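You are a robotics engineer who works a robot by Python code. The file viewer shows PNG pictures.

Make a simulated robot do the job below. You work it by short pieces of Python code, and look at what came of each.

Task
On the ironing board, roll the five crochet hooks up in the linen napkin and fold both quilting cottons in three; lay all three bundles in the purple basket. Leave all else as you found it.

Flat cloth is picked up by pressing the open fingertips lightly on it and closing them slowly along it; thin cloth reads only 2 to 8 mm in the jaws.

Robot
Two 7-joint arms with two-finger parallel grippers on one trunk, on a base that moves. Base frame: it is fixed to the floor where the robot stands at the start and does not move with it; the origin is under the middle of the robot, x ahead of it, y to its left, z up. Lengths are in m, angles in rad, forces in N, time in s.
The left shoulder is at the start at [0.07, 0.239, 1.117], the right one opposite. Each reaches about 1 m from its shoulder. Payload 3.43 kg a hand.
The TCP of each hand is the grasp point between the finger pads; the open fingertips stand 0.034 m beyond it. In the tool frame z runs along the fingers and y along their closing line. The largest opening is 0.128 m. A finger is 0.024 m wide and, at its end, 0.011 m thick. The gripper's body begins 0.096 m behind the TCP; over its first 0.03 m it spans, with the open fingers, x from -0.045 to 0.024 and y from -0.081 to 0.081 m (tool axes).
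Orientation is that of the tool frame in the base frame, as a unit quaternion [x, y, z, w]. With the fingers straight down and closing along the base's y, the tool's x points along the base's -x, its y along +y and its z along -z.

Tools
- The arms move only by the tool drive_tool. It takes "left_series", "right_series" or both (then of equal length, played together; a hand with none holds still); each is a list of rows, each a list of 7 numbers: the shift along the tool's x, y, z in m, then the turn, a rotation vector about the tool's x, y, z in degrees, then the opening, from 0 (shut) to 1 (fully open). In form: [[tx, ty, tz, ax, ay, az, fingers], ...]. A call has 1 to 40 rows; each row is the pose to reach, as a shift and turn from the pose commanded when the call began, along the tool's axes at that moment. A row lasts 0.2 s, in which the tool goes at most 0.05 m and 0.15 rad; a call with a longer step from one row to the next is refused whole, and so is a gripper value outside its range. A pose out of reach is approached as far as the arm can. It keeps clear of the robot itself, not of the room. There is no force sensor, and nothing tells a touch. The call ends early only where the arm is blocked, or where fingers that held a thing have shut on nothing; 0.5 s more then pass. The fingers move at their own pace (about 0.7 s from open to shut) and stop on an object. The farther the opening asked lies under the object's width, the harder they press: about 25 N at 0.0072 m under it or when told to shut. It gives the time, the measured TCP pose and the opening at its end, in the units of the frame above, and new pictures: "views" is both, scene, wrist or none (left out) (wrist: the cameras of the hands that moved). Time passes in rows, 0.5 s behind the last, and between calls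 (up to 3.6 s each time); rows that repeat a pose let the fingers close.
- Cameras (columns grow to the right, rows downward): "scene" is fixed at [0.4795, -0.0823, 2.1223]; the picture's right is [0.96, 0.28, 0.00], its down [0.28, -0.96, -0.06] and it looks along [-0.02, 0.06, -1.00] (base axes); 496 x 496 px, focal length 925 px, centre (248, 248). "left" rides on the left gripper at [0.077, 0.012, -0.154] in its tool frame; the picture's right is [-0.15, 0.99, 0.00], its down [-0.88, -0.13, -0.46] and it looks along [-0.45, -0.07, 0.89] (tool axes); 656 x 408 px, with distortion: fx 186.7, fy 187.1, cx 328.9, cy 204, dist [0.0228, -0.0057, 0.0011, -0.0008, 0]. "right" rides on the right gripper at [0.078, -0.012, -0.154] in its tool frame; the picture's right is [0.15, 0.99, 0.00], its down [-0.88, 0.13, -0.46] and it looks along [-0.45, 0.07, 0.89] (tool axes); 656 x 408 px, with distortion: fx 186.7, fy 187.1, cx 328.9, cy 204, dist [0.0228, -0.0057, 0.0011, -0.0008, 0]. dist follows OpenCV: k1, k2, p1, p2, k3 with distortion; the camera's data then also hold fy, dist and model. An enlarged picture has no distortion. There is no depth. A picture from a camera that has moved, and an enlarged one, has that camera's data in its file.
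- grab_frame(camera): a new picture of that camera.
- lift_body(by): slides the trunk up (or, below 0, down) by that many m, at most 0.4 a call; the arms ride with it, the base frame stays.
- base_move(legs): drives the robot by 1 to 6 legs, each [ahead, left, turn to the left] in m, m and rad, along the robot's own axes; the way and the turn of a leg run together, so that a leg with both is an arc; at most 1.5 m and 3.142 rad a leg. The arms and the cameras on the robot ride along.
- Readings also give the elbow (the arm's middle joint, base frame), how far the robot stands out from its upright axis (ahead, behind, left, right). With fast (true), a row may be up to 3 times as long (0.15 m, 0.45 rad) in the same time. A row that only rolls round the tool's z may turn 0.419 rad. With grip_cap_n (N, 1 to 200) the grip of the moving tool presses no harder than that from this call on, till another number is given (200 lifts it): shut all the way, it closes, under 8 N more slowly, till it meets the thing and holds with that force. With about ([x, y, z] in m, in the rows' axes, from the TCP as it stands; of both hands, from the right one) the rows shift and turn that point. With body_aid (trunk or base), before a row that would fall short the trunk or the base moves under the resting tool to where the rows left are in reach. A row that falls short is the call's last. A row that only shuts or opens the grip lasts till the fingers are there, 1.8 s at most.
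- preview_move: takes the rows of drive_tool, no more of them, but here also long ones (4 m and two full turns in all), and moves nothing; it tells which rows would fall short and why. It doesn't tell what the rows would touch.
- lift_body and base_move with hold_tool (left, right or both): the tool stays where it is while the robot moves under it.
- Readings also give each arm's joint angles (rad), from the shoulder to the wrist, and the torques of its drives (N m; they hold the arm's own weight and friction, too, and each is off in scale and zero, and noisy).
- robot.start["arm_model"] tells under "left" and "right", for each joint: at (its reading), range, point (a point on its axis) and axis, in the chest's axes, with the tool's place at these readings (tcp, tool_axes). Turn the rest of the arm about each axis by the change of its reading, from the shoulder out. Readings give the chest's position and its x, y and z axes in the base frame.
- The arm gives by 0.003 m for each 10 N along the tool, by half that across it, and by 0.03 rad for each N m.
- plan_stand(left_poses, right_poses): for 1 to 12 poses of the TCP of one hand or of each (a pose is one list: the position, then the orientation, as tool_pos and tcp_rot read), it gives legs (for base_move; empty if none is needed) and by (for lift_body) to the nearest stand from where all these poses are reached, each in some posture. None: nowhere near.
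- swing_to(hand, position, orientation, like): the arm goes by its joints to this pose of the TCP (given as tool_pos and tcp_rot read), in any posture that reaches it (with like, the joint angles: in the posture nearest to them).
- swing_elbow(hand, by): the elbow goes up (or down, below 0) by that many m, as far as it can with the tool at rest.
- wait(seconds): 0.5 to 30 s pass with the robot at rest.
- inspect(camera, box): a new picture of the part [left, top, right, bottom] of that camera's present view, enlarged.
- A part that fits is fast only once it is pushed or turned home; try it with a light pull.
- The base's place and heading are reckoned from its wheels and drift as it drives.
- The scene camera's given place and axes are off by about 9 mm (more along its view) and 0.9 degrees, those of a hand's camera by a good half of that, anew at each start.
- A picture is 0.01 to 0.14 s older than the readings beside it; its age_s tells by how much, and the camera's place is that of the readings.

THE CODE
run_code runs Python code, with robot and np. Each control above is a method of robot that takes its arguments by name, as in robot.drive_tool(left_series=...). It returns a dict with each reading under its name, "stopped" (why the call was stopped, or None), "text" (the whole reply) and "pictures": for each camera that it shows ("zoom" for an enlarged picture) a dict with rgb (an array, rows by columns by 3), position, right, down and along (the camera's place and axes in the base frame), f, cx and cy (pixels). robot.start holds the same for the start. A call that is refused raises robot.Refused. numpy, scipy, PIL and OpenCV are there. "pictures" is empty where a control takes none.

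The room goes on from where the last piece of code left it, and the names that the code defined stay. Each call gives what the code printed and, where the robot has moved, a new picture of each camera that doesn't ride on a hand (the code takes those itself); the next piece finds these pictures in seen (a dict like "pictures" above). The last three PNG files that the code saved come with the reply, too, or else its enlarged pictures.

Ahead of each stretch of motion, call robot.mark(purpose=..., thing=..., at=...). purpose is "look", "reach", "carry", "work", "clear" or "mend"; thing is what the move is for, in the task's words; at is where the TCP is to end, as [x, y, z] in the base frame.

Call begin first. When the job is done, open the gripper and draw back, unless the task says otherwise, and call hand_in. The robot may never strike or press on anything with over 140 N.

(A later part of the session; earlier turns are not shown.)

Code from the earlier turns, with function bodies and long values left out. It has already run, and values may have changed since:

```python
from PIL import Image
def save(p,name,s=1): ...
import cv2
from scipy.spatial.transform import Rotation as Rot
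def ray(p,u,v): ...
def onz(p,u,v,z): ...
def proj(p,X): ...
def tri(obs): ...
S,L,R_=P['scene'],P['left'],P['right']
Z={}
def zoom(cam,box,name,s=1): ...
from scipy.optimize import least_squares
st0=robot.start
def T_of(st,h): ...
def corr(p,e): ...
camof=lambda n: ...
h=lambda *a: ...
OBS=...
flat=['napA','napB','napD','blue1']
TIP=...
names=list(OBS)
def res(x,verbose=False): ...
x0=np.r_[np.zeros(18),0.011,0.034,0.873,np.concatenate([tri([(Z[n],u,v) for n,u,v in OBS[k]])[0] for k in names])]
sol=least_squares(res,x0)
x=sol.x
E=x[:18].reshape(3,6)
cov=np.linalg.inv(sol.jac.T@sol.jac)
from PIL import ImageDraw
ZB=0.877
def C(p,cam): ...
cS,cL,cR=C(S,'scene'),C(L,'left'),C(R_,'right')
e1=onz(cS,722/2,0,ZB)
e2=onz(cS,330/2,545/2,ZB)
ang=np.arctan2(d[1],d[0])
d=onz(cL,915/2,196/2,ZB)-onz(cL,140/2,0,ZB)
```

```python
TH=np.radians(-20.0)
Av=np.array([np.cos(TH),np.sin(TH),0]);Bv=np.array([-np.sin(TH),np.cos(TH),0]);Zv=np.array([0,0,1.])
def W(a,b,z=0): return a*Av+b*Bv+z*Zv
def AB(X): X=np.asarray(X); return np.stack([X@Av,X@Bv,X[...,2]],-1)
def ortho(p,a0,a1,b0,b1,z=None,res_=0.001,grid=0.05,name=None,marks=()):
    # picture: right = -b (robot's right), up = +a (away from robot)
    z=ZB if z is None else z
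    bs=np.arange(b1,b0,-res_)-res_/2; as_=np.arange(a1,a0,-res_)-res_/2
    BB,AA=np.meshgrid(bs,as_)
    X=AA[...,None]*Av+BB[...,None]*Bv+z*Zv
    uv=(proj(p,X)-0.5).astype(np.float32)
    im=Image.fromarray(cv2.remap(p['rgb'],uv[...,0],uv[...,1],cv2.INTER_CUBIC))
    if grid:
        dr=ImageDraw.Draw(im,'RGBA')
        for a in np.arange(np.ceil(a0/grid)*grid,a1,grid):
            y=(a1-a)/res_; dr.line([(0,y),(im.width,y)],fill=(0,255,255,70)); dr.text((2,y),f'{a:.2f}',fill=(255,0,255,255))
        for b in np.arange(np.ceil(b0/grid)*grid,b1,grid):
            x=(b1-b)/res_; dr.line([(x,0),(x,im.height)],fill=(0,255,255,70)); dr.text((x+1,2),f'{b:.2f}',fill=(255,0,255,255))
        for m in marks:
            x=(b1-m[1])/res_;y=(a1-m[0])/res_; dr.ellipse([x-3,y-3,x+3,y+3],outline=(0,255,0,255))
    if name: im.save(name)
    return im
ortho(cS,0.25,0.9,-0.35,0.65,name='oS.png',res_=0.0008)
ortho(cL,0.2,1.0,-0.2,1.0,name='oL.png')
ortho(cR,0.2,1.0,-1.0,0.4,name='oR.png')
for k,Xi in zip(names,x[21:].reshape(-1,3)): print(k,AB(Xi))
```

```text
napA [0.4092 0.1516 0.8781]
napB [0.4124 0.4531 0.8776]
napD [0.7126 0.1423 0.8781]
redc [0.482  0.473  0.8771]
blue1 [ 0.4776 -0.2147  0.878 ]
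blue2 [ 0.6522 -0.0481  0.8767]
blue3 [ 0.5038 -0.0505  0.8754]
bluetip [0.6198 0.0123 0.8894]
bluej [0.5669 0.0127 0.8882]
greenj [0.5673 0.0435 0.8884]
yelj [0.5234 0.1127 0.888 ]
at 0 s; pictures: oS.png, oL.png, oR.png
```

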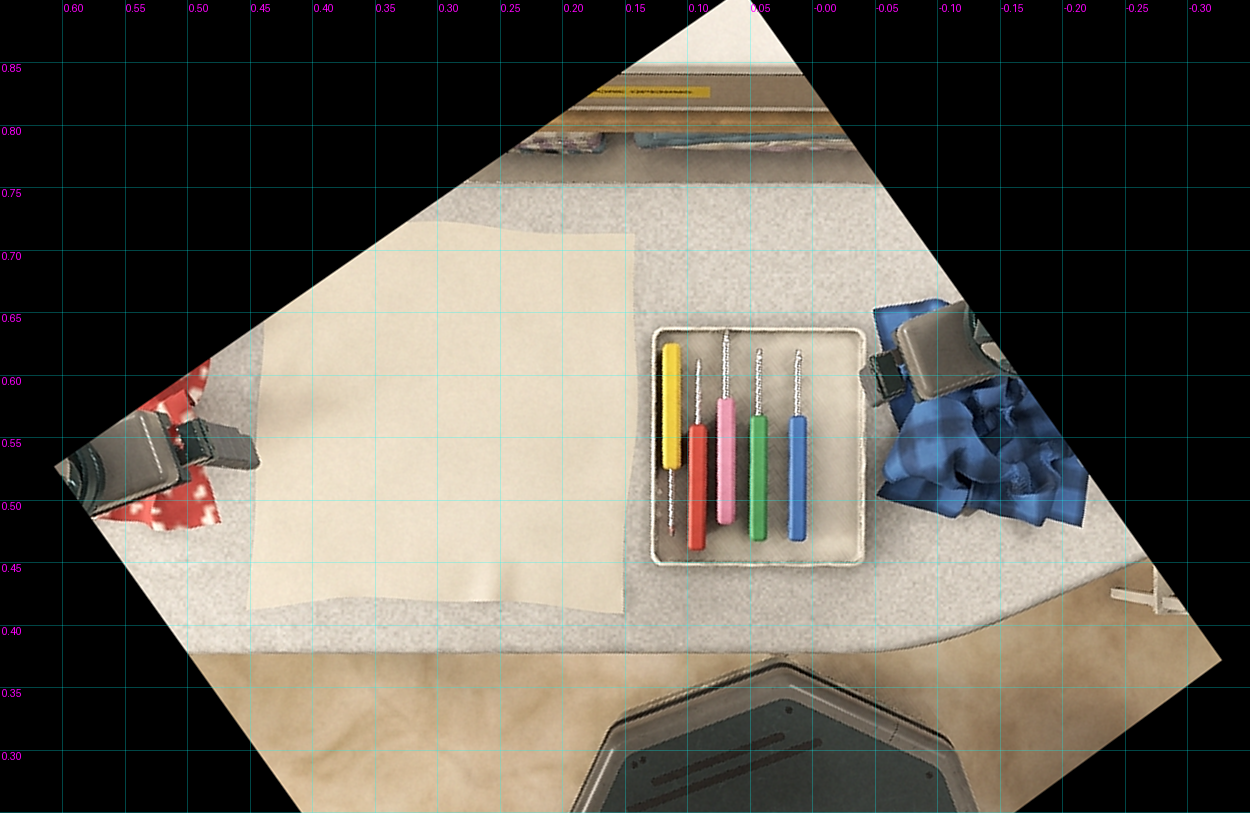

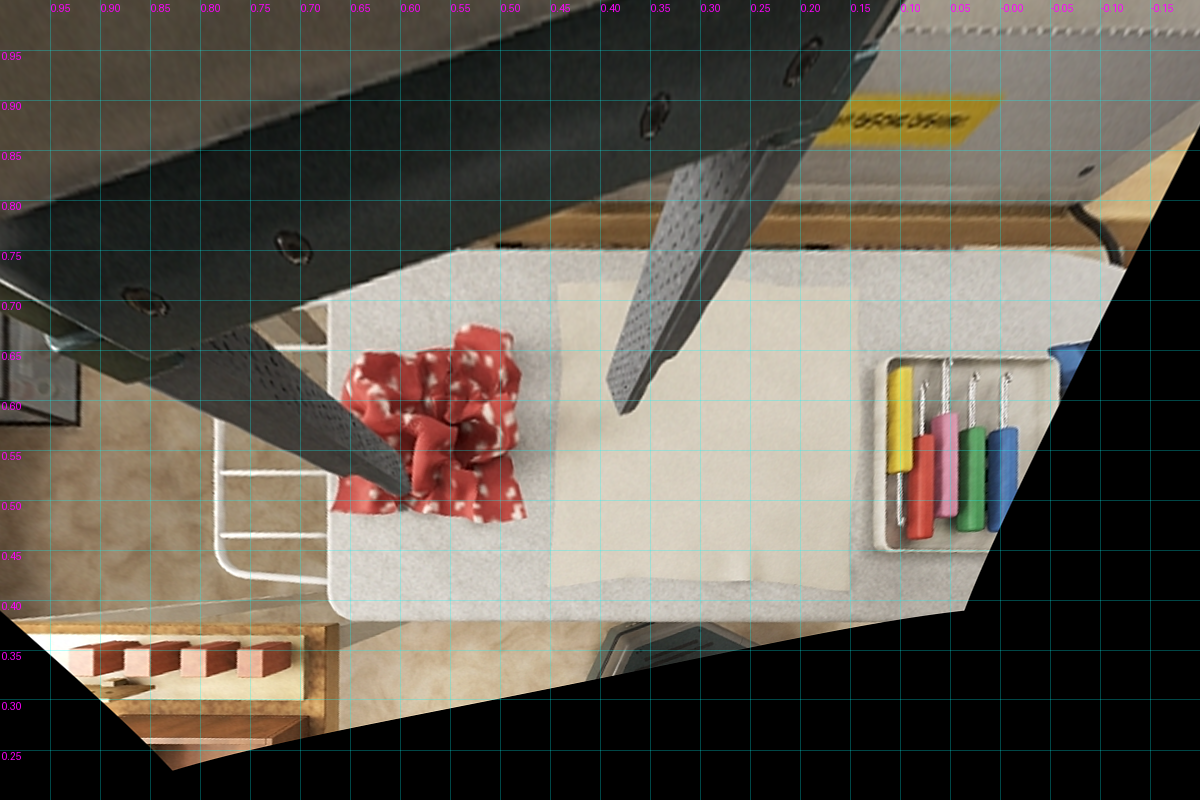

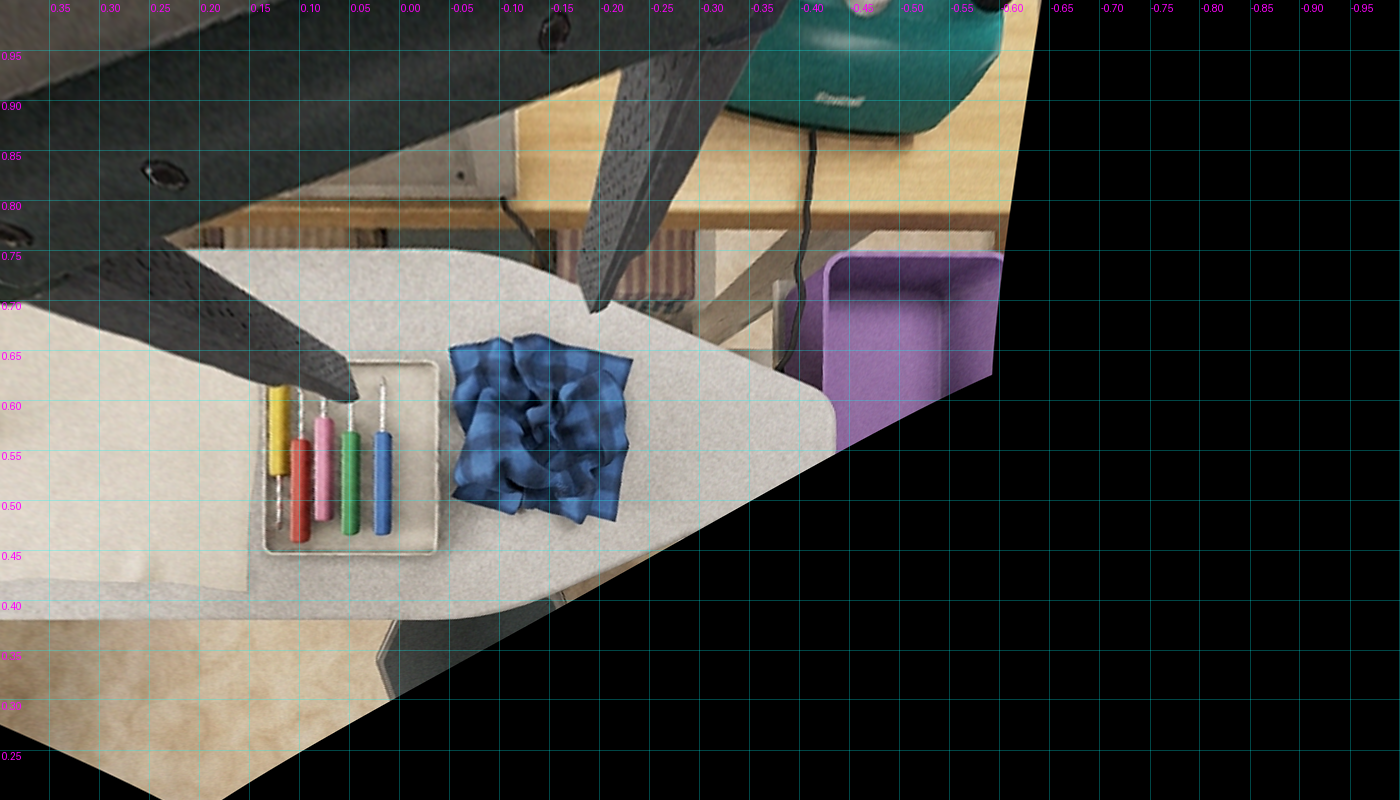

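```python
zoom('left',[420,0,656,200],'l_desk',2)
zoom('right',[560,150,656,330],'r_desk',2)
zoom('left',[0,180,260,408],'l_back',2)
```

```text
l_desk (412, 656, 3) {'position': array([0.5632, 0.2863, 1.1961]), 'right': array([ 0.1469,  0.9892, -0.0004]), 'down': array([ 0.8811, -0.1307,  0.4546]), 'along': array([ 0.4497, -0.0671, -0.8907]), 'f': 377.1, 'cx': -21.0, 'cy': 419.6, 'age_s': 0.038}
r_desk (412, 656, 3) {'position': array([ 0.4503, -0.3066,  1.235 ]), 'right': array([-0.1461,  0.9893,  0.0003]), 'down': array([0.881 , 0.13  , 0.4549]), 'along': array([ 0.45  ,  0.0668, -0.8905]), 'f': 432.5, 'cx': -120.5, 'cy': 124.5, 'age_s': 0.055}
l_back (412, 656, 3) {'position': array([0.5632, 0.2863, 1.1961]), 'right': array([ 0.1469,  0.9892, -0.0004]), 'down': array([ 0.8811, -0.1307,  0.4546]), 'along': array([ 0.4497, -0.0671, -0.8907]), 'f': 338.4, 'cx': 607.3, 'cy': 43.6, 'age_s': 0.038}
at 0 s; pictures: l_desk.png, r_desk.png, l_back.png
```

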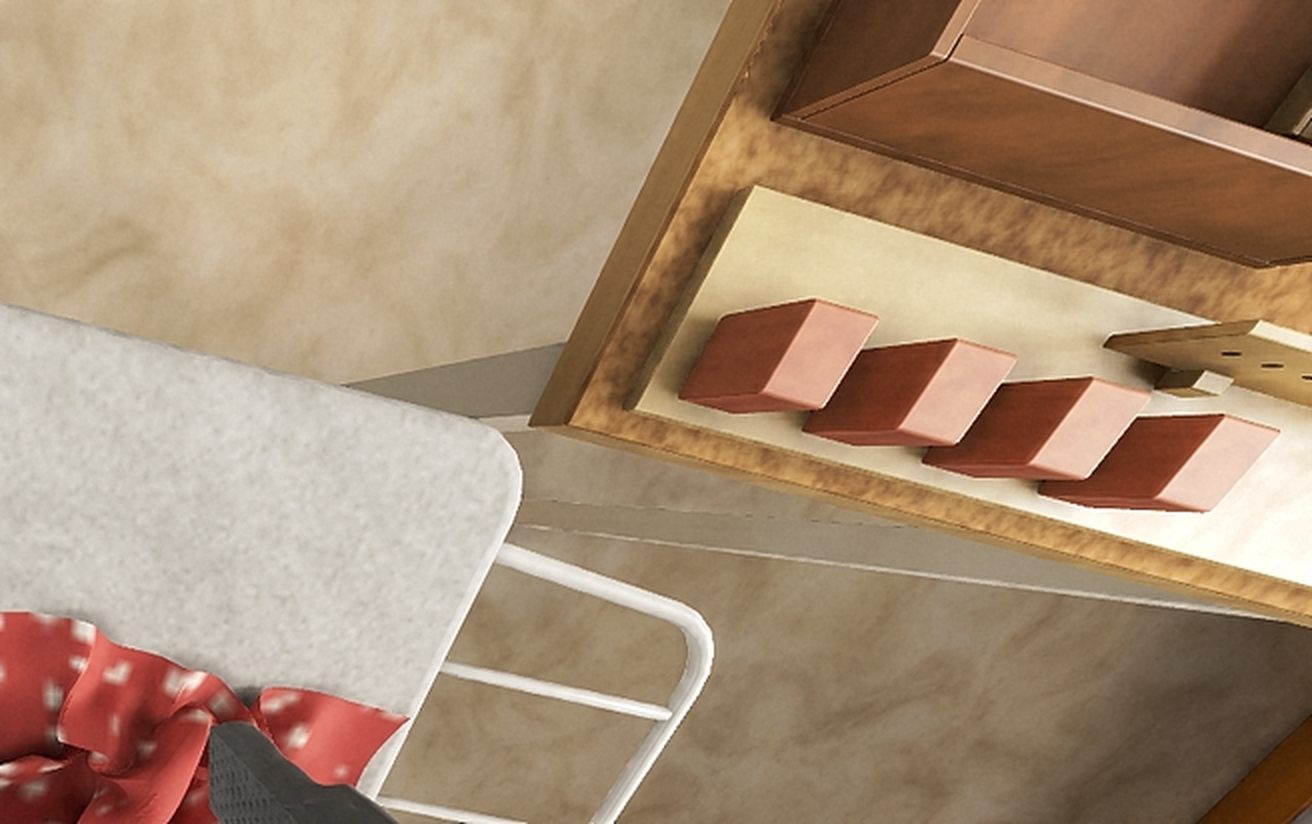

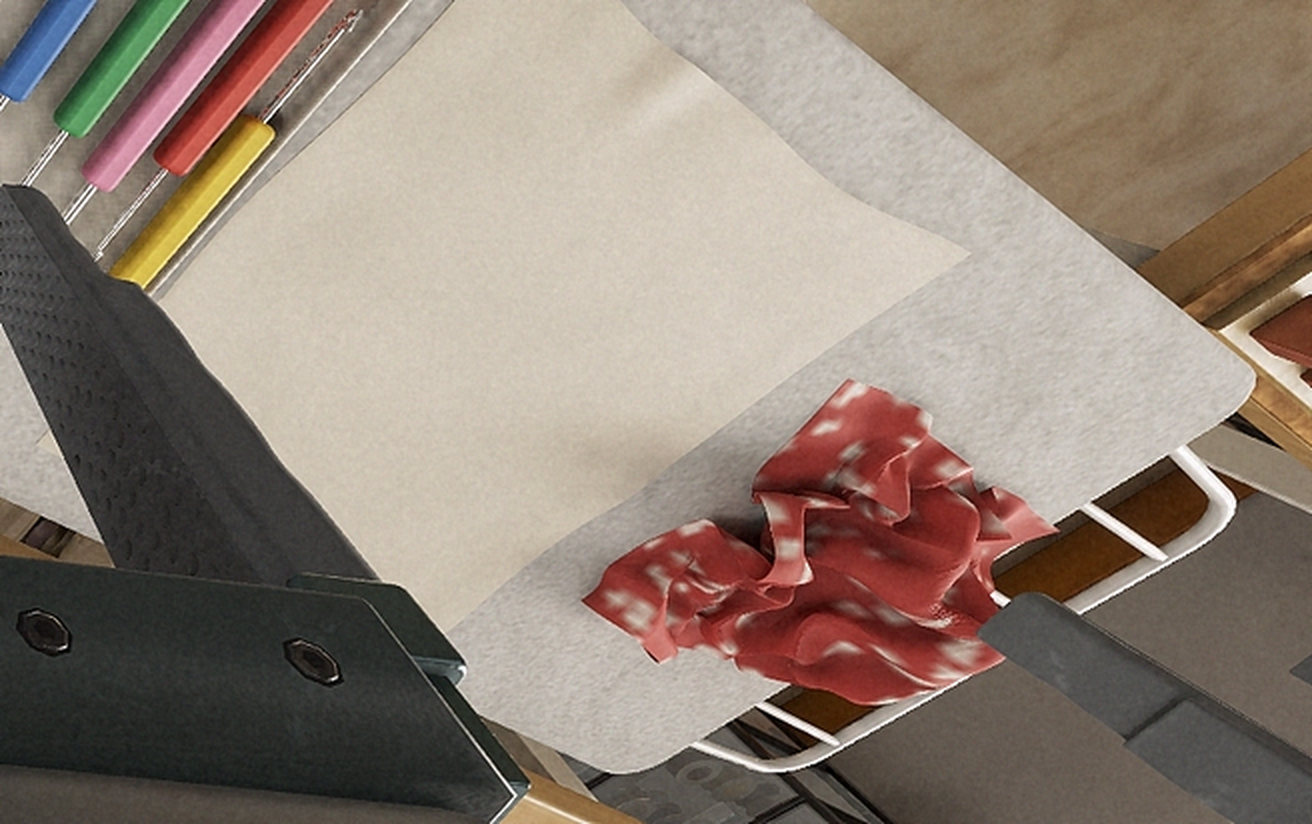

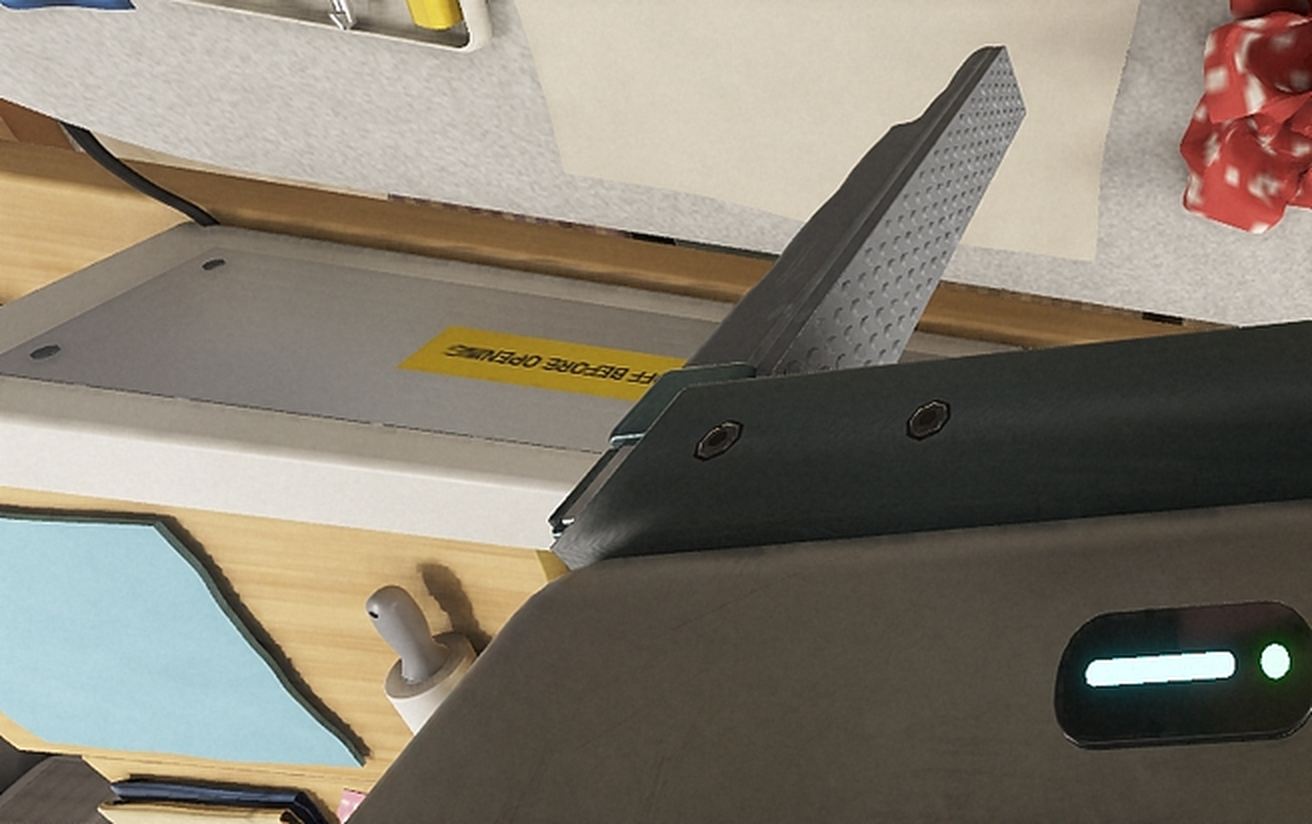

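```python
cz=lambda n: corr(Z[n],E[camof(n)])
X,e=tri([(cz('l_desk'),*h(632,410)),(cz('r_desk'),*h(1220,331))]);print('cream corner',AB(X),e)
for zz in (0.7,0.75,0.8): print(zz,AB(onz(cz('l_desk'),*h(570,423),zz)))
X,e=tri([(cz('l_desk'),*h(405,717)),(cz('r_desk'),*h(1060,531))]);print('red corner2',AB(X),e)
X,e=tri([(cz('l_tips'),*h(643,549)),(cz('r_desk'),*h(803,583))]);print('red corner3?',AB(X),e)
# appliance: yellow label end
X,e=tri([(cz('l_back'),*h(450,327)),(cz('s_nap'),*h(862,985))]);print('label',AB(X),e)
print(AB(onz(cS,183,183,0.25)),AB(onz(cS,183,183,0.2)))
AM=st0['arm_model']
def fk(hd,q):
    m=AM[hd]; Rc=np.eye(3); t=np.zeros(3); pts=[];axs=[]
    for i in range(7):
        p=Rc@np.array(m['point'][i])+t; ax=Rc@np.array(m['axis'][i]); ax/=np.linalg.norm(ax)
        pts.append(p);axs.append(ax)
        Ri=Rot.from_rotvec(ax*(q[i]-m['at'][i])).as_matrix()
        Rc=Ri@Rc; t=Ri@(t-p)+p
    return Rc@np.array(m['tcp'])+t, Rc@np.array(m['tool_axes']).T, np.array(pts),np.array(axs)
print(fk('right',st0['right_joint angles'])[:2])
```

```text
cream corner [0.3497 0.7473 0.8068] [0.001, 0.001]
0.7 [0.3424 0.7962 0.7   ]
0.75 [0.351  0.7621 0.75  ]
0.8 [0.3596 0.728  0.8   ]
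red corner2 [0.4871 0.6642 0.8827] [0.0001, 0.0001]
red corner3? [0.574  0.487  0.9303] [0.0025, 0.0025]
label [0.8086 0.0919 0.9147] [0.0037, 0.0037]
[0.2456 0.1895 0.25  ] [0.2392 0.1923 0.2   ]
(array([ 0.5189, -0.2944, -0.0311]), array([[-1.    ,  0.0015,  0.0063],
       [ 0.0015,  1.    ,  0.0012],
       [-0.0063,  0.0012, -1.    ]]))
at 0 s; pictures: none, as the robot has not moved
```

```python
R0=np.stack([-Av,Bv,-Zv],1)
def ori(yaw=0,ta=0,tb=0):
    # yaw about z (deg, 0: closing along b, camera toward robot); ta: fingers point toward +a; tb: fingers point toward +b
    return Rot.from_rotvec(Av*np.radians(tb)).as_matrix()@Rot.from_rotvec(-Bv*np.radians(ta)).as_matrix()@Rot.from_rotvec(Zv*np.radians(yaw)).as_matrix()@R0
print(AB(ori(-90,30,0).T), AB(ori(0,0,30).T))
def ik(hd,p,Rm,q0,it=80,w=0.05):
    q=np.array(q0,float); rg=np.array(AM[hd]['range']); mid=rg.mean(1); hw=(rg[:,1]-rg[:,0])/2
    for k in range(it):
        t,Rr_,pts,axs=fk(hd,q)
        e=np.r_[p-t,0.3*Rot.from_matrix(Rm@Rr_.T).as_rotvec()]
        J=np.vstack([np.cross(axs,t-pts).T,0.3*axs.T])
        Ji=J.T@np.linalg.inv(J@J.T+1e-4*np.eye(6))
        g=-((q-mid)/hw)**7*(w if k<it-15 else 0)
        dq=Ji@e+(np.eye(7)-Ji@J)@g
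        dq*=min(1,0.2/max(1e-9,np.abs(dq).max()))
        q=np.clip(q+dq,rg[:,0],rg[:,1])
    return q,np.linalg.norm(e),np.min(np.minimum(q-rg[:,0],rg[:,1]-q)),pts[3]
def test(hd,poses,ab,dz):
    Rb=np.stack([Av,Bv,Zv],1); c=W(ab[0]+0.008,ab[1],1.1166+dz); q=st0[hd+'_joint angles']
    for (a,b,z,o) in poses:
        q,e,m,el=ik(hd,Rb.T@(W(a,b,z)-c),Rb.T@ori(*o),q)
        print(hd,(a,b,z,o),np.round(q,2),'err %.3f margin %.2f'%(e,m),'elbow',np.round(AB(Rb@el+c),2))
PR=[(0.48,0.01,0.915,(0,0,0)),(0.6,0.26,0.915,(-90,0,0)),(0.70,0.21,0.91,(-90,0,0)),(0.56,0.21,0.93,(-90,40,0)),(0.58,0.3,0.91,(-90,-30,0)),(0.55,0.3,0.91,(-90,45,0)),(0.49,0.48,0.91,(-45,0,0)),(0.5,0.19,1.2,(-45,0,0)),(0.42,0.19,0.91,(-90,0,0)),(0.6,0.19,0.92,(-90,-35,0)),(0.58,-0.55,0.9,(0,0,0))]
PL=[(0.70,0.39,0.91,(-90,0,0)),(0.56,0.39,0.93,(-90,40,0)),(0.58,0.3,0.91,(-90,-30,0)),(0.55,0.3,0.91,(-90,45,0)),(0.49,0.65,0.91,(-45,0,0)),(0.5,0.47,1.2,(-45,0,0)),(0.42,0.47,0.91,(-90,0,0)),(0.6,0.47,0.92,(-90,-35,0)),(0.51,-0.06,0.91,(-90,0,0))]
for dz in (0,0.12):
    print('dz',dz);test('right',PR,(0.02,0.18),dz);test('left',PL,(0.02,0.18),dz)
```

```text
[[-0.     1.    -0.   ]
 [ 0.866  0.     0.5  ]
 [ 0.5    0.    -0.866]] [[-1.     0.    -0.   ]
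 [-0.     0.866  0.5  ]
 [ 0.     0.5   -0.866]]
dz 0
right (0.48, 0.01, 0.915, (0, 0, 0)) [ 1.84  0.72 -1.81  2.26 -1.44  1.4  -1.64] err 0.000 margin 0.25 elbow [ 0.42 -0.32  1.2 ]
right (0.6, 0.26, 0.915, (-90, 0, 0)) [ 1.79  0.08 -1.79  1.53 -1.33  1.38 -0.17] err 0.000 margin 0.48 elbow [ 0.51 -0.06  1.21]
right (0.7, 0.21, 0.91, (-90, 0, 0)) [ 1.73  0.11 -1.78  1.23 -1.35  1.44 -0.48] err 0.000 margin 0.51 elbow [ 0.52 -0.07  1.18]
right (0.56, 0.21, 0.93, (-90, 40, 0)) [ 1.93  0.12 -1.94  2.2  -2.08  1.45  0.6 ] err 0.000 margin 0.32 elbow [ 0.5  -0.08  1.26]
right (0.58, 0.3, 0.91, (-90, -30, 0)) [ 1.67 -0.11 -1.8   1.01 -0.89  1.68 -0.49] err 0.000 margin 0.29 elbow [0.51 0.02 1.15]
right (0.55, 0.3, 0.91, (-90, 45, 0)) [ 1.95 -0.15 -2.    2.04 -2.09  1.45  0.74] err 0.000 margin 0.25 elbow [0.49 0.04 1.26]
right (0.49, 0.48, 0.91, (-45, 0, 0)) [ 1.72 -0.4  -1.67  1.2  -1.38  1.47 -0.76] err 0.010 margin 0.00 elbow [0.47 0.14 1.17]
right (0.5, 0.19, 1.2, (-45, 0, 0)) [ 2.26  0.25 -1.61  1.64 -0.89  1.66 -0.95] err 0.000 margin 0.35 elbow [ 0.42 -0.13  1.39]
right (0.42, 0.19, 0.91, (-90, 0, 0)) [ 1.99  0.2  -1.91  2.21 -1.36  1.13  0.32] err 0.000 margin 0.31 elbow [ 0.49 -0.11  1.28]
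right (0.6, 0.19, 0.92, (-90, -35, 0)) [ 1.72  0.08 -1.91  1.1  -0.78  1.72 -0.63] err 0.000 margin 0.28 elbow [ 0.52 -0.06  1.17]
right (0.58, -0.55, 0.9, (0, 0, 0)) [ 1.69  1.26 -1.7   1.08 -1.53  1.58 -3.  ] err 0.096 margin 0.00 elbow [ 0.25 -0.46  1.13]
left (0.7, 0.39, 0.91, (-90, 0, 0)) [ 1.69  0.59 -1.69  1.5   1.68 -1.52 -0.68] err 0.000 margin 0.48 elbow [0.46 0.63 1.16]
left (0.56, 0.39, 0.93, (-90, 40, 0)) [ 1.71  0.87 -1.77  2.5   0.86 -1.51  0.12] err 0.000 margin 0.02 elbow [0.39 0.73 1.15]
left (0.58, 0.3, 0.91, (-90, -30, 0)) [ 1.69  0.42 -1.79  1.46  2.15 -1.7  -0.56] err 0.000 margin 0.31 elbow [0.49 0.57 1.16]
left (0.55, 0.3, 0.91, (-90, 45, 0)) [ 1.78  0.52 -1.97  2.5   0.74 -1.6   0.5 ] err 0.000 margin 0.02 elbow [0.47 0.61 1.19]
left (0.49, 0.65, 0.91, (-45, 0, 0)) [ 1.86  1.37 -1.82  2.05  1.64 -1.57 -0.12] err 0.000 margin 0.43 elbow [0.21 0.83 1.14]
left (0.5, 0.47, 1.2, (-45, 0, 0)) [ 2.39  0.87 -1.8   1.84  2.19 -1.82  0.21] err 0.000 margin 0.18 elbow [0.3  0.73 1.33]
left (0.42, 0.47, 0.91, (-90, 0, 0)) [ 1.86  1.1  -1.82  2.45  1.67 -1.48 -0.24] err 0.000 margin 0.06 elbow [0.31 0.79 1.17]
left (0.6, 0.47, 0.92, (-90, -35, 0)) [ 1.77  0.62 -1.97  1.33  2.17 -1.84 -0.91] err 0.000 margin 0.17 elbow [0.45 0.64 1.18]
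left (0.51, -0.06, 0.91, (-90, 0, 0)) [ 1.78 -0.27 -1.74  1.37  1.82 -1.4   0.03] err 0.000 margin 0.13 elbow [0.49 0.27 1.2 ]
dz 0.12
right (0.48, 0.01, 0.915, (0, 0, 0)) [ 1.58  0.71 -1.87  2.24 -1.74  1.34 -1.6 ] err 0.000 margin 0.28 elbow [ 0.44 -0.32  1.23]
right (0.6, 0.26, 0.915, (-90, 0, 0)) [ 1.51  0.09 -1.73  1.51 -1.61  1.4  -0.14] err 0.000 margin 0.49 elbow [ 0.52 -0.06  1.21]
right (0.7, 0.21, 0.91, (-90, 0, 0)) [ 1.5   0.1  -1.72  1.2  -1.57  1.4  -0.47] err 0.000 margin 0.51 elbow [ 0.52 -0.07  1.2 ]
right (0.56, 0.21, 0.93, (-90, 40, 0)) [ 1.63  0.11 -2.02  2.14 -2.37  1.54  0.62] err 0.000 margin 0.38 elbow [ 0.52 -0.08  1.25]
right (0.58, 0.3, 0.91, (-90, -30, 0)) [ 1.46 -0.13 -1.77  0.93 -1.09  1.62 -0.54] err 0.000 margin 0.27 elbow [0.51 0.03 1.19]
right (0.55, 0.3, 0.91, (-90, 45, 0)) [ 1.63 -0.16 -2.1   1.95 -2.36  1.55  0.75] err 0.000 margin 0.24 elbow [0.51 0.04 1.25]
right (0.49, 0.48, 0.91, (-45, 0, 0)) [ 1.45 -0.4  -1.7   1.17 -1.64  1.45 -0.75] err 0.014 margin 0.00 elbow [0.47 0.14 1.19]
right (0.5, 0.19, 1.2, (-45, 0, 0)) [ 2.02  0.28 -1.57  1.85 -1.12  1.57 -0.78] err 0.000 margin 0.44 elbow [ 0.47 -0.15  1.42]
right (0.42, 0.19, 0.91, (-90, 0, 0)) [ 1.62  0.21 -1.91  2.18 -1.72  1.27  0.41] err 0.000 margin 0.34 elbow [ 0.52 -0.12  1.25]
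right (0.6, 0.19, 0.92, (-90, -35, 0)) [ 1.51  0.07 -1.85  1.03 -0.98  1.67 -0.66] err 0.000 margin 0.34 elbow [ 0.52 -0.06  1.2 ]
right (0.58, -0.55, 0.9, (0, 0, 0)) [ 1.38  1.23 -1.6   1.04 -1.52  1.36 -3.  ] err 0.102 margin 0.00 elbow [ 0.26 -0.45  1.2 ]
left (0.7, 0.39, 0.91, (-90, 0, 0)) [ 1.49  0.58 -1.7   1.47  1.53 -1.4  -0.67] err 0.000 margin 0.61 elbow [0.47 0.63 1.21]
left (0.56, 0.39, 0.93, (-90, 40, 0)) [ 1.35  0.86 -1.77  2.42  0.5  -1.49  0.11] err 0.000 margin 0.09 elbow [0.39 0.72 1.17]
left (0.58, 0.3, 0.91, (-90, -30, 0)) [ 1.47  0.41 -1.75  1.41  1.96 -1.63 -0.6 ] err 0.000 margin 0.38 elbow [0.5  0.56 1.19]
left (0.55, 0.3, 0.91, (-90, 45, 0)) [ 1.39  0.55 -1.95  2.39  0.38 -1.67  0.39] err 0.000 margin 0.12 elbow [0.47 0.62 1.16]
left (0.49, 0.65, 0.91, (-45, 0, 0)) [ 1.47  1.36 -1.72  2.02  1.44 -1.36 -0.1 ] err 0.000 margin 0.49 elbow [0.21 0.83 1.22]
left (0.5, 0.47, 1.2, (-45, 0, 0)) [ 2.1   0.97 -1.68  2.06  2.   -1.72  0.33] err 0.000 margin 0.29 elbow [0.33 0.75 1.37]
left (0.42, 0.47, 0.91, (-90, 0, 0)) [ 1.49  1.09 -1.8   2.42  1.32 -1.4  -0.22] err 0.000 margin 0.10 elbow [0.32 0.79 1.21]
left (0.6, 0.47, 0.92, (-90, -35, 0)) [ 1.54  0.61 -1.88  1.28  2.01 -1.74 -0.94] err 0.000 margin 0.26 elbow [0.46 0.64 1.22]
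left (0.51, -0.06, 0.91, (-90, 0, 0)) [ 1.5  -0.27 -1.76  1.34  1.55 -1.39  0.06] err 0.000 margin 0.13 elbow [0.5  0.27 1.21]
at 0 s; pictures: none, as the robot has not moved
```

```python
def test2(hd,poses,ab,dz):
    Rb=np.stack([Av,Bv,Zv],1); c=W(ab[0]+0.008,ab[1],1.1166+dz); q=st0[hd+'_joint angles']; out=[]
    for (a,b,z,o) in poses:
        q,e,m,el=ik(hd,Rb.T@(W(a,b,z)-c),Rb.T@ori(*o),q); out.append(round(m if e<0.002 else -e,2))
    return out
PR2=PR[:-1]+[(0.49,-0.2,0.91,(-45,0,0))]
for ab in [(0.02,0.22),(0.02,0.25),(-0.02,0.22),(-0.02,0.25)]:
  for dz in (0.06,):
    print(ab,dz,np.array(test2('right',PR2,ab,dz)),np.array(test2('left',PL,ab,dz)))
```

```text
(0.02, 0.22) 0.06 [0.24 0.58 0.59 0.26 0.39 0.32 0.08 0.41 0.24 0.33 0.39] [0.55 0.05 0.35 0.1  0.4  0.28 0.05 0.24 0.03]
(0.02, 0.25) 0.06 [0.23 0.61 0.59 0.2  0.4  0.34 0.15 0.41 0.19 0.33 0.43] [ 0.55  0.08  0.36  0.15  0.36  0.31  0.05  0.25 -0.03]
(-0.02, 0.22) 0.06 [0.36 0.55 0.54 0.36 0.3  0.36 0.08 0.4  0.34 0.24 0.51] [0.54 0.17 0.3  0.21 0.52 0.28 0.17 0.19 0.01]
(-0.02, 0.25) 0.06 [0.36 0.61 0.58 0.31 0.32 0.43 0.15 0.4  0.3  0.25 0.55] [ 0.54  0.19  0.3   0.25  0.49  0.3   0.17  0.19 -0.05]
at 0 s; pictures: none, as the robot has not moved
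```

```python
def leg_to(cur,xy,hd):
    th=hd-cur[2]; c,s=np.cos(cur[2]),np.sin(cur[2]); D=np.array([[c,s],[-s,c]])@(np.array(xy)-cur[:2])
    V=np.eye(2) if abs(th)<1e-6 else np.array([[np.sin(th),-(1-np.cos(th))],[1-np.cos(th),np.sin(th)]])/th
    v=np.linalg.solve(V,D); return [float(v[0]),float(v[1]),float(th)]
lg=leg_to(np.array(st0['robot x, y, heading']),W(0,0.22)[:2],TH); print(lg)
robot.mark(purpose='reach',thing='crochet hooks',at=[float(v) for v in W(0.53,-0.075,1.081)])
st=robot.base_move(legs=[lg]); print(st['text'])
P1={}
for c in ['left','right']:
    P1[c]=robot.grab_frame(camera=c)['pictures'][c]; save(P1[c],c+'.png',2)
```

```text
[0.041967137424123294, 0.21907160942344478, -0.3530658503988659]
clock: 1.8
left_tool_pos: [0.7737, 0.2335, 1.0439]
left_tcp_rot: [0.18, 0.984, 0.001, -0.001]
left_finger_gap: 0.128
left_joint angles: [1.909, 0.735, -1.658, 1.574, 1.822, -1.709, 0.845]
left_joint torques: [23.13, -2.81, 6.53, -0.47, 0.01, -0.01, 0.01]
left_elbow: [0.622, 0.536, 1.227]
right_tool_pos: [0.4675, -0.2604, 1.0809]
right_tcp_rot: [0.18, 0.984, 0.001, -0.001]
right_finger_gap: 0.128
right_joint angles: [2.124, 0.911, -1.754, 1.916, -1.169, 1.7, -2.142]
right_joint torques: [20.09, -8.28, 11.06, -4.64, 0.31, 0.18, 0.0]
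right_elbow: [0.18, -0.431, 1.263]
trunk travel left (down, up): [-0.597, 0.343]
robot x, y, heading: [0.0749, 0.2031, -0.358]
stands out: [0.7, 0.3, 0.58, 0.64]
chest position: [0.0821, 0.1998, 1.1166]
chest axes: [[0.9358, -0.3526, -0.0037], [0.3526, 0.9358, 0.0019], [0.0028, -0.0031, 1.0]]
at 2 s; pictures: scene, left.png, right.png
```

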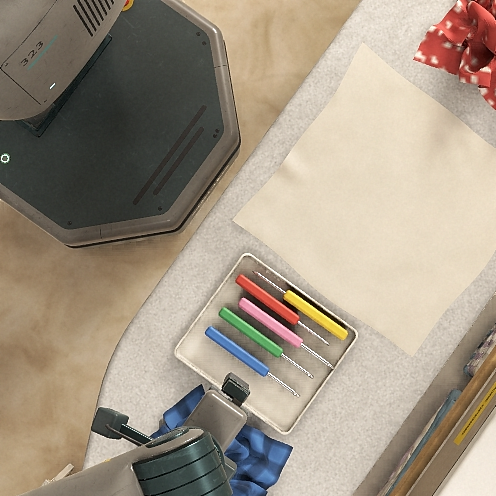

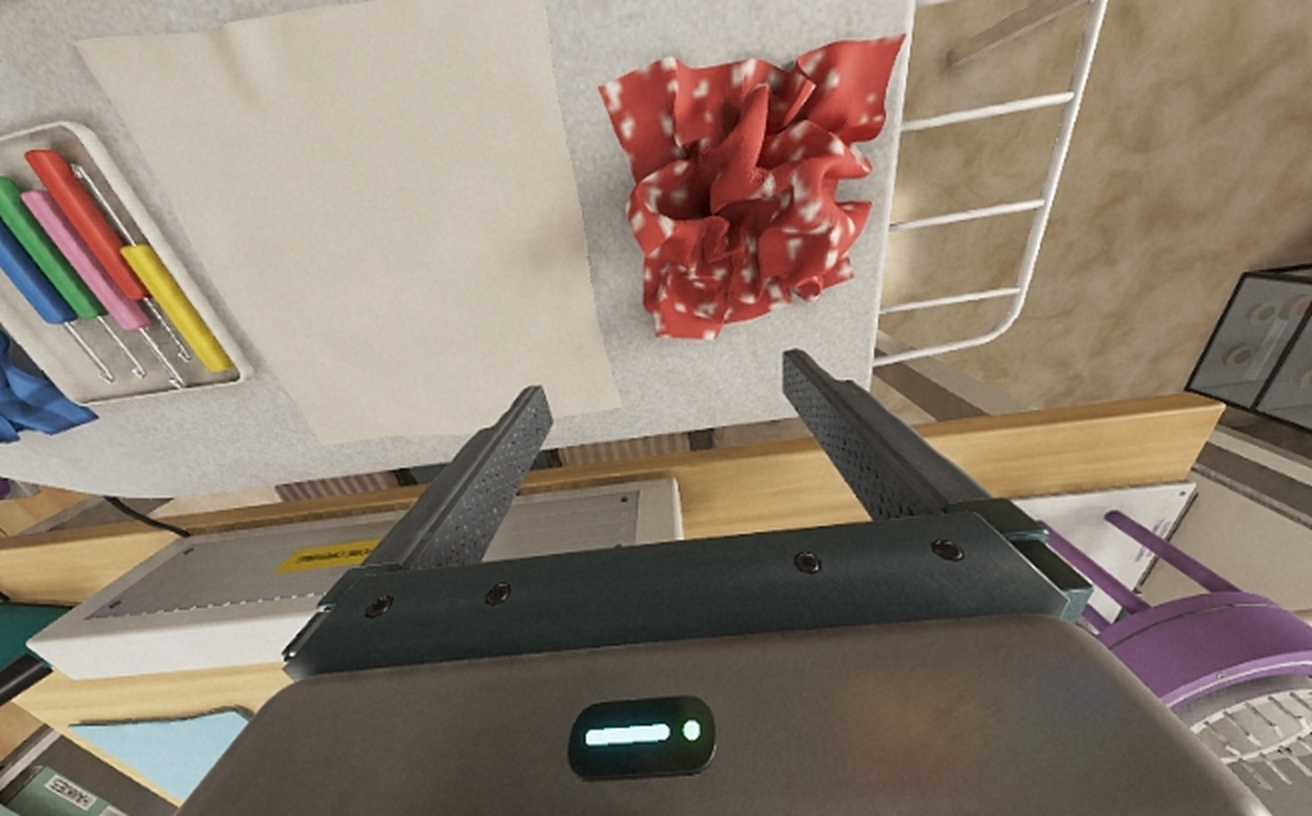

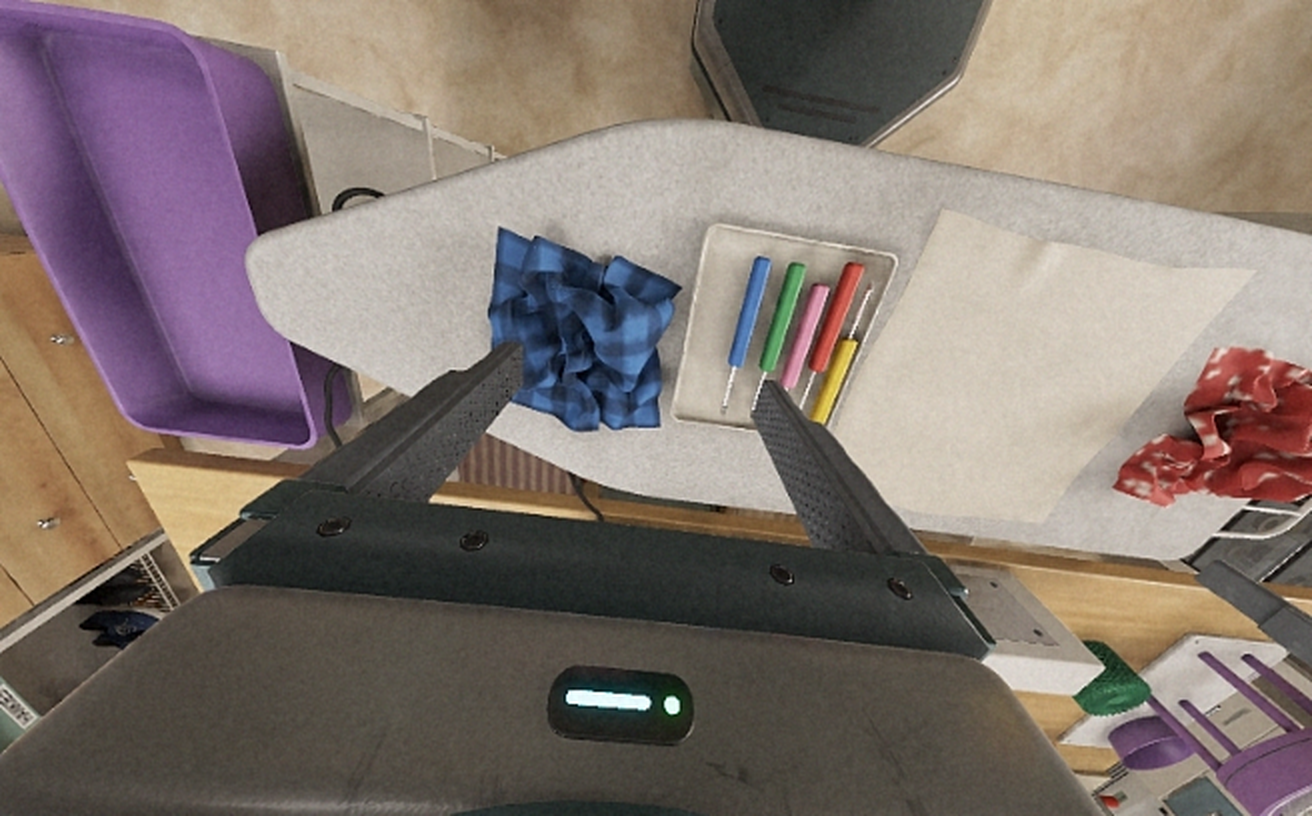

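```python
st1=st
zoom('right',[320,95,490,225],'r1_tray',2)
zoom('right',[0,0,200,240],'r1_basket',2)
zoom('left',[0,0,320,230],'l1_nap',2)
```

```text
r1_tray (412, 656, 3) {'position': array([ 0.391 , -0.2445,  1.2349]), 'right': array([0.2125, 0.9771, 0.0023]), 'down': array([ 0.8699, -0.1904,  0.455 ]), 'along': array([ 0.4451, -0.0946, -0.8905]), 'f': 595.1, 'cx': 88.2, 'cy': 344.7, 'age_s': 0.028}
r1_basket (412, 656, 3) {'position': array([ 0.391 , -0.2445,  1.2349]), 'right': array([0.2125, 0.9771, 0.0023]), 'down': array([ 0.8699, -0.1904,  0.455 ]), 'along': array([ 0.4451, -0.0946, -0.8905]), 'f': 318.0, 'cx': 570.7, 'cy': 351.2, 'age_s': 0.028}
l1_nap (412, 656, 3) {'position': array([0.7059, 0.2709, 1.1971]), 'right': array([0.4871, 0.8733, 0.0018]), 'down': array([ 0.7777, -0.4346,  0.4542]), 'along': array([ 0.3976, -0.2198, -0.8909]), 'f': 330.9, 'cx': 593.9, 'cy': 365.5, 'age_s': 0.045}
at 2 s; pictures: r1_tray.png, r1_basket.png, l1_nap.png
```

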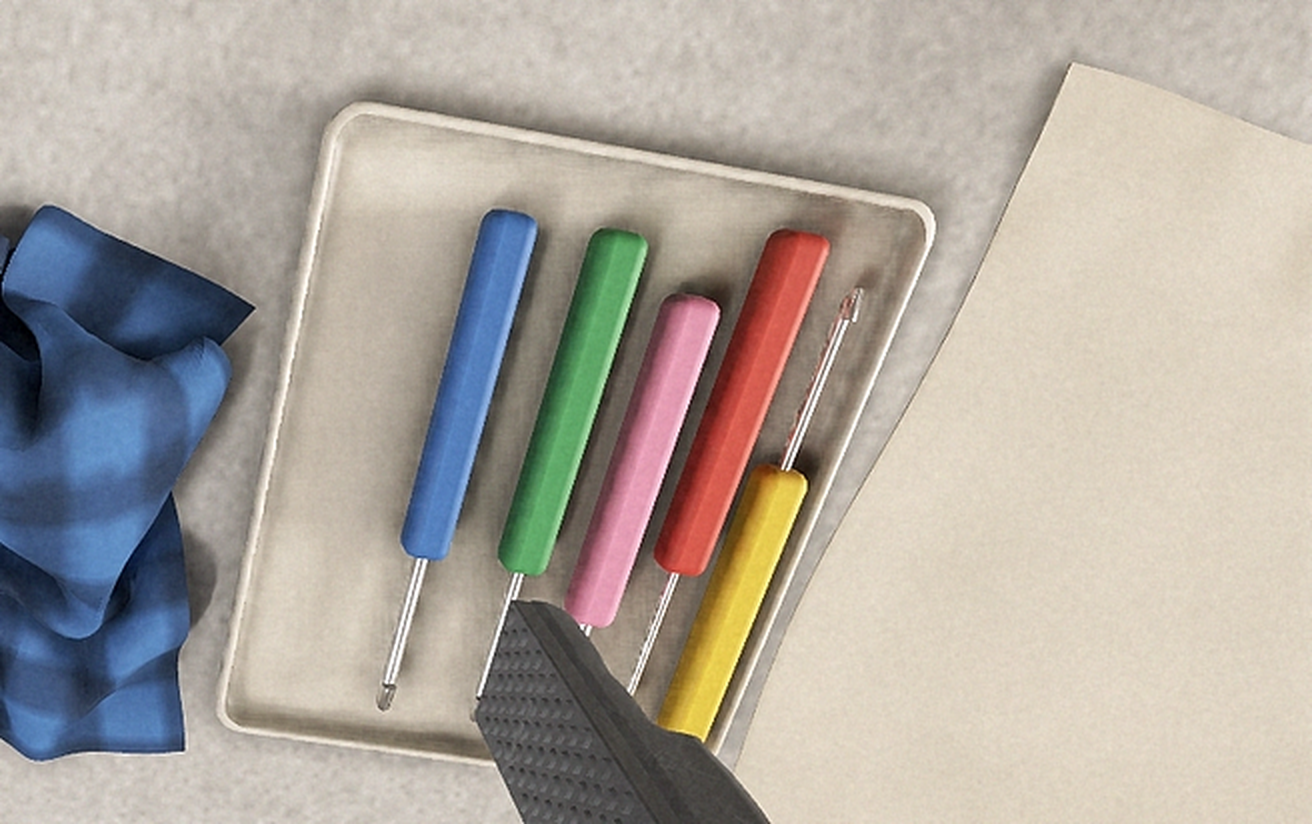

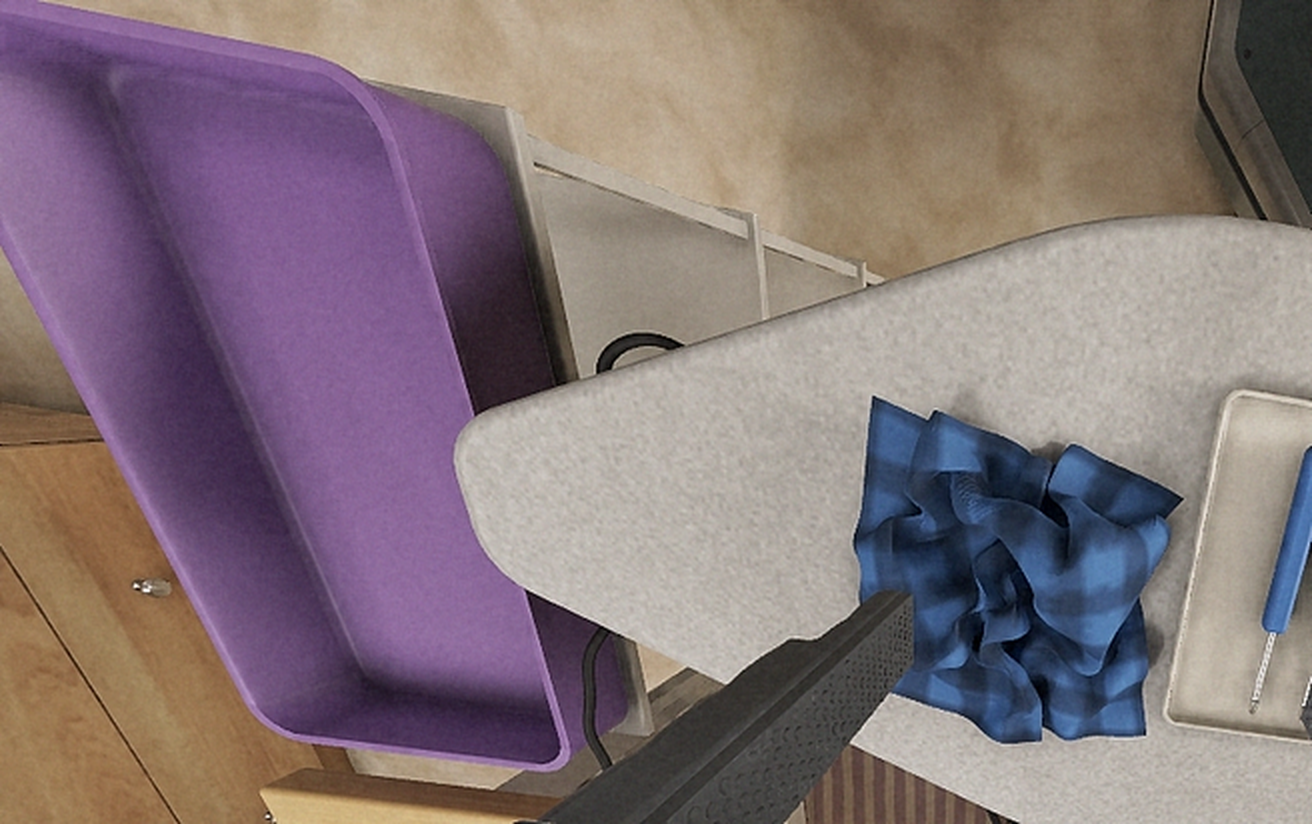

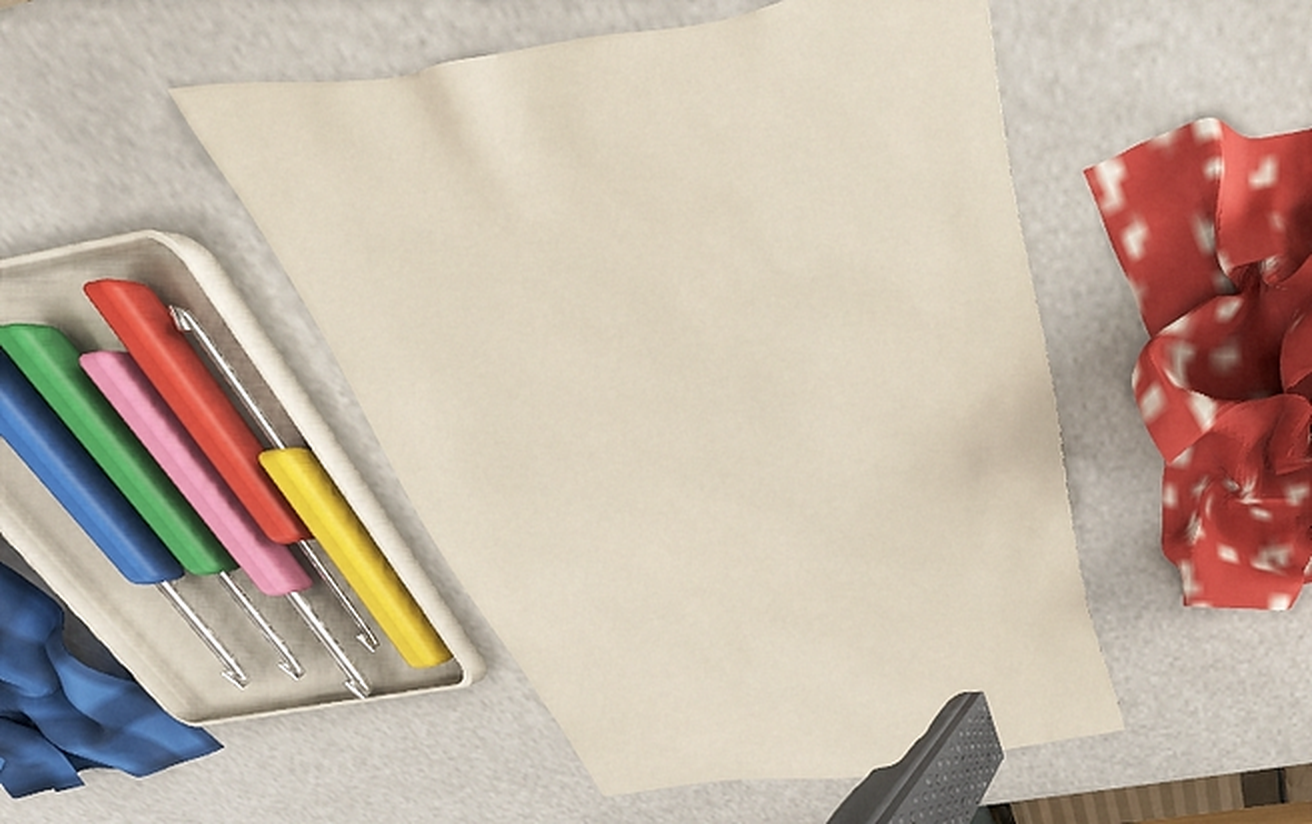

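```python
zoom('left',[280,5,470,180],'l1_red',2)
zoom('right',[450,90,656,280],'r1_nap',2)
zoom('right',[520,290,656,408],'r1_fan',1)
```

```text
l1_red (412, 656, 3) {'position': array([0.7059, 0.2709, 1.1971]), 'right': array([0.4871, 0.8733, 0.0018]), 'down': array([ 0.7777, -0.4346,  0.4542]), 'along': array([ 0.3976, -0.2198, -0.8909]), 'f': 447.2, 'cx': 218.9, 'cy': 468.6, 'age_s': 0.045}
r1_nap (412, 656, 3) {'position': array([ 0.391 , -0.2445,  1.2349]), 'right': array([0.2125, 0.9771, 0.0023]), 'down': array([ 0.8699, -0.1904,  0.455 ]), 'along': array([ 0.4451, -0.0946, -0.8905]), 'f': 407.7, 'cx': -75.8, 'cy': 247.9, 'age_s': 0.028}
r1_fan (412, 656, 3) {'position': array([ 0.391 , -0.2445,  1.2349]), 'right': array([0.2125, 0.9771, 0.0023]), 'down': array([ 0.8699, -0.1904,  0.455 ]), 'along': array([ 0.4451, -0.0946, -0.8905]), 'f': 636.0, 'cx': -485.7, 'cy': -284.9, 'age_s': 0.028}
at 2 s; pictures: l1_red.png, r1_nap.png, r1_fan.png
```

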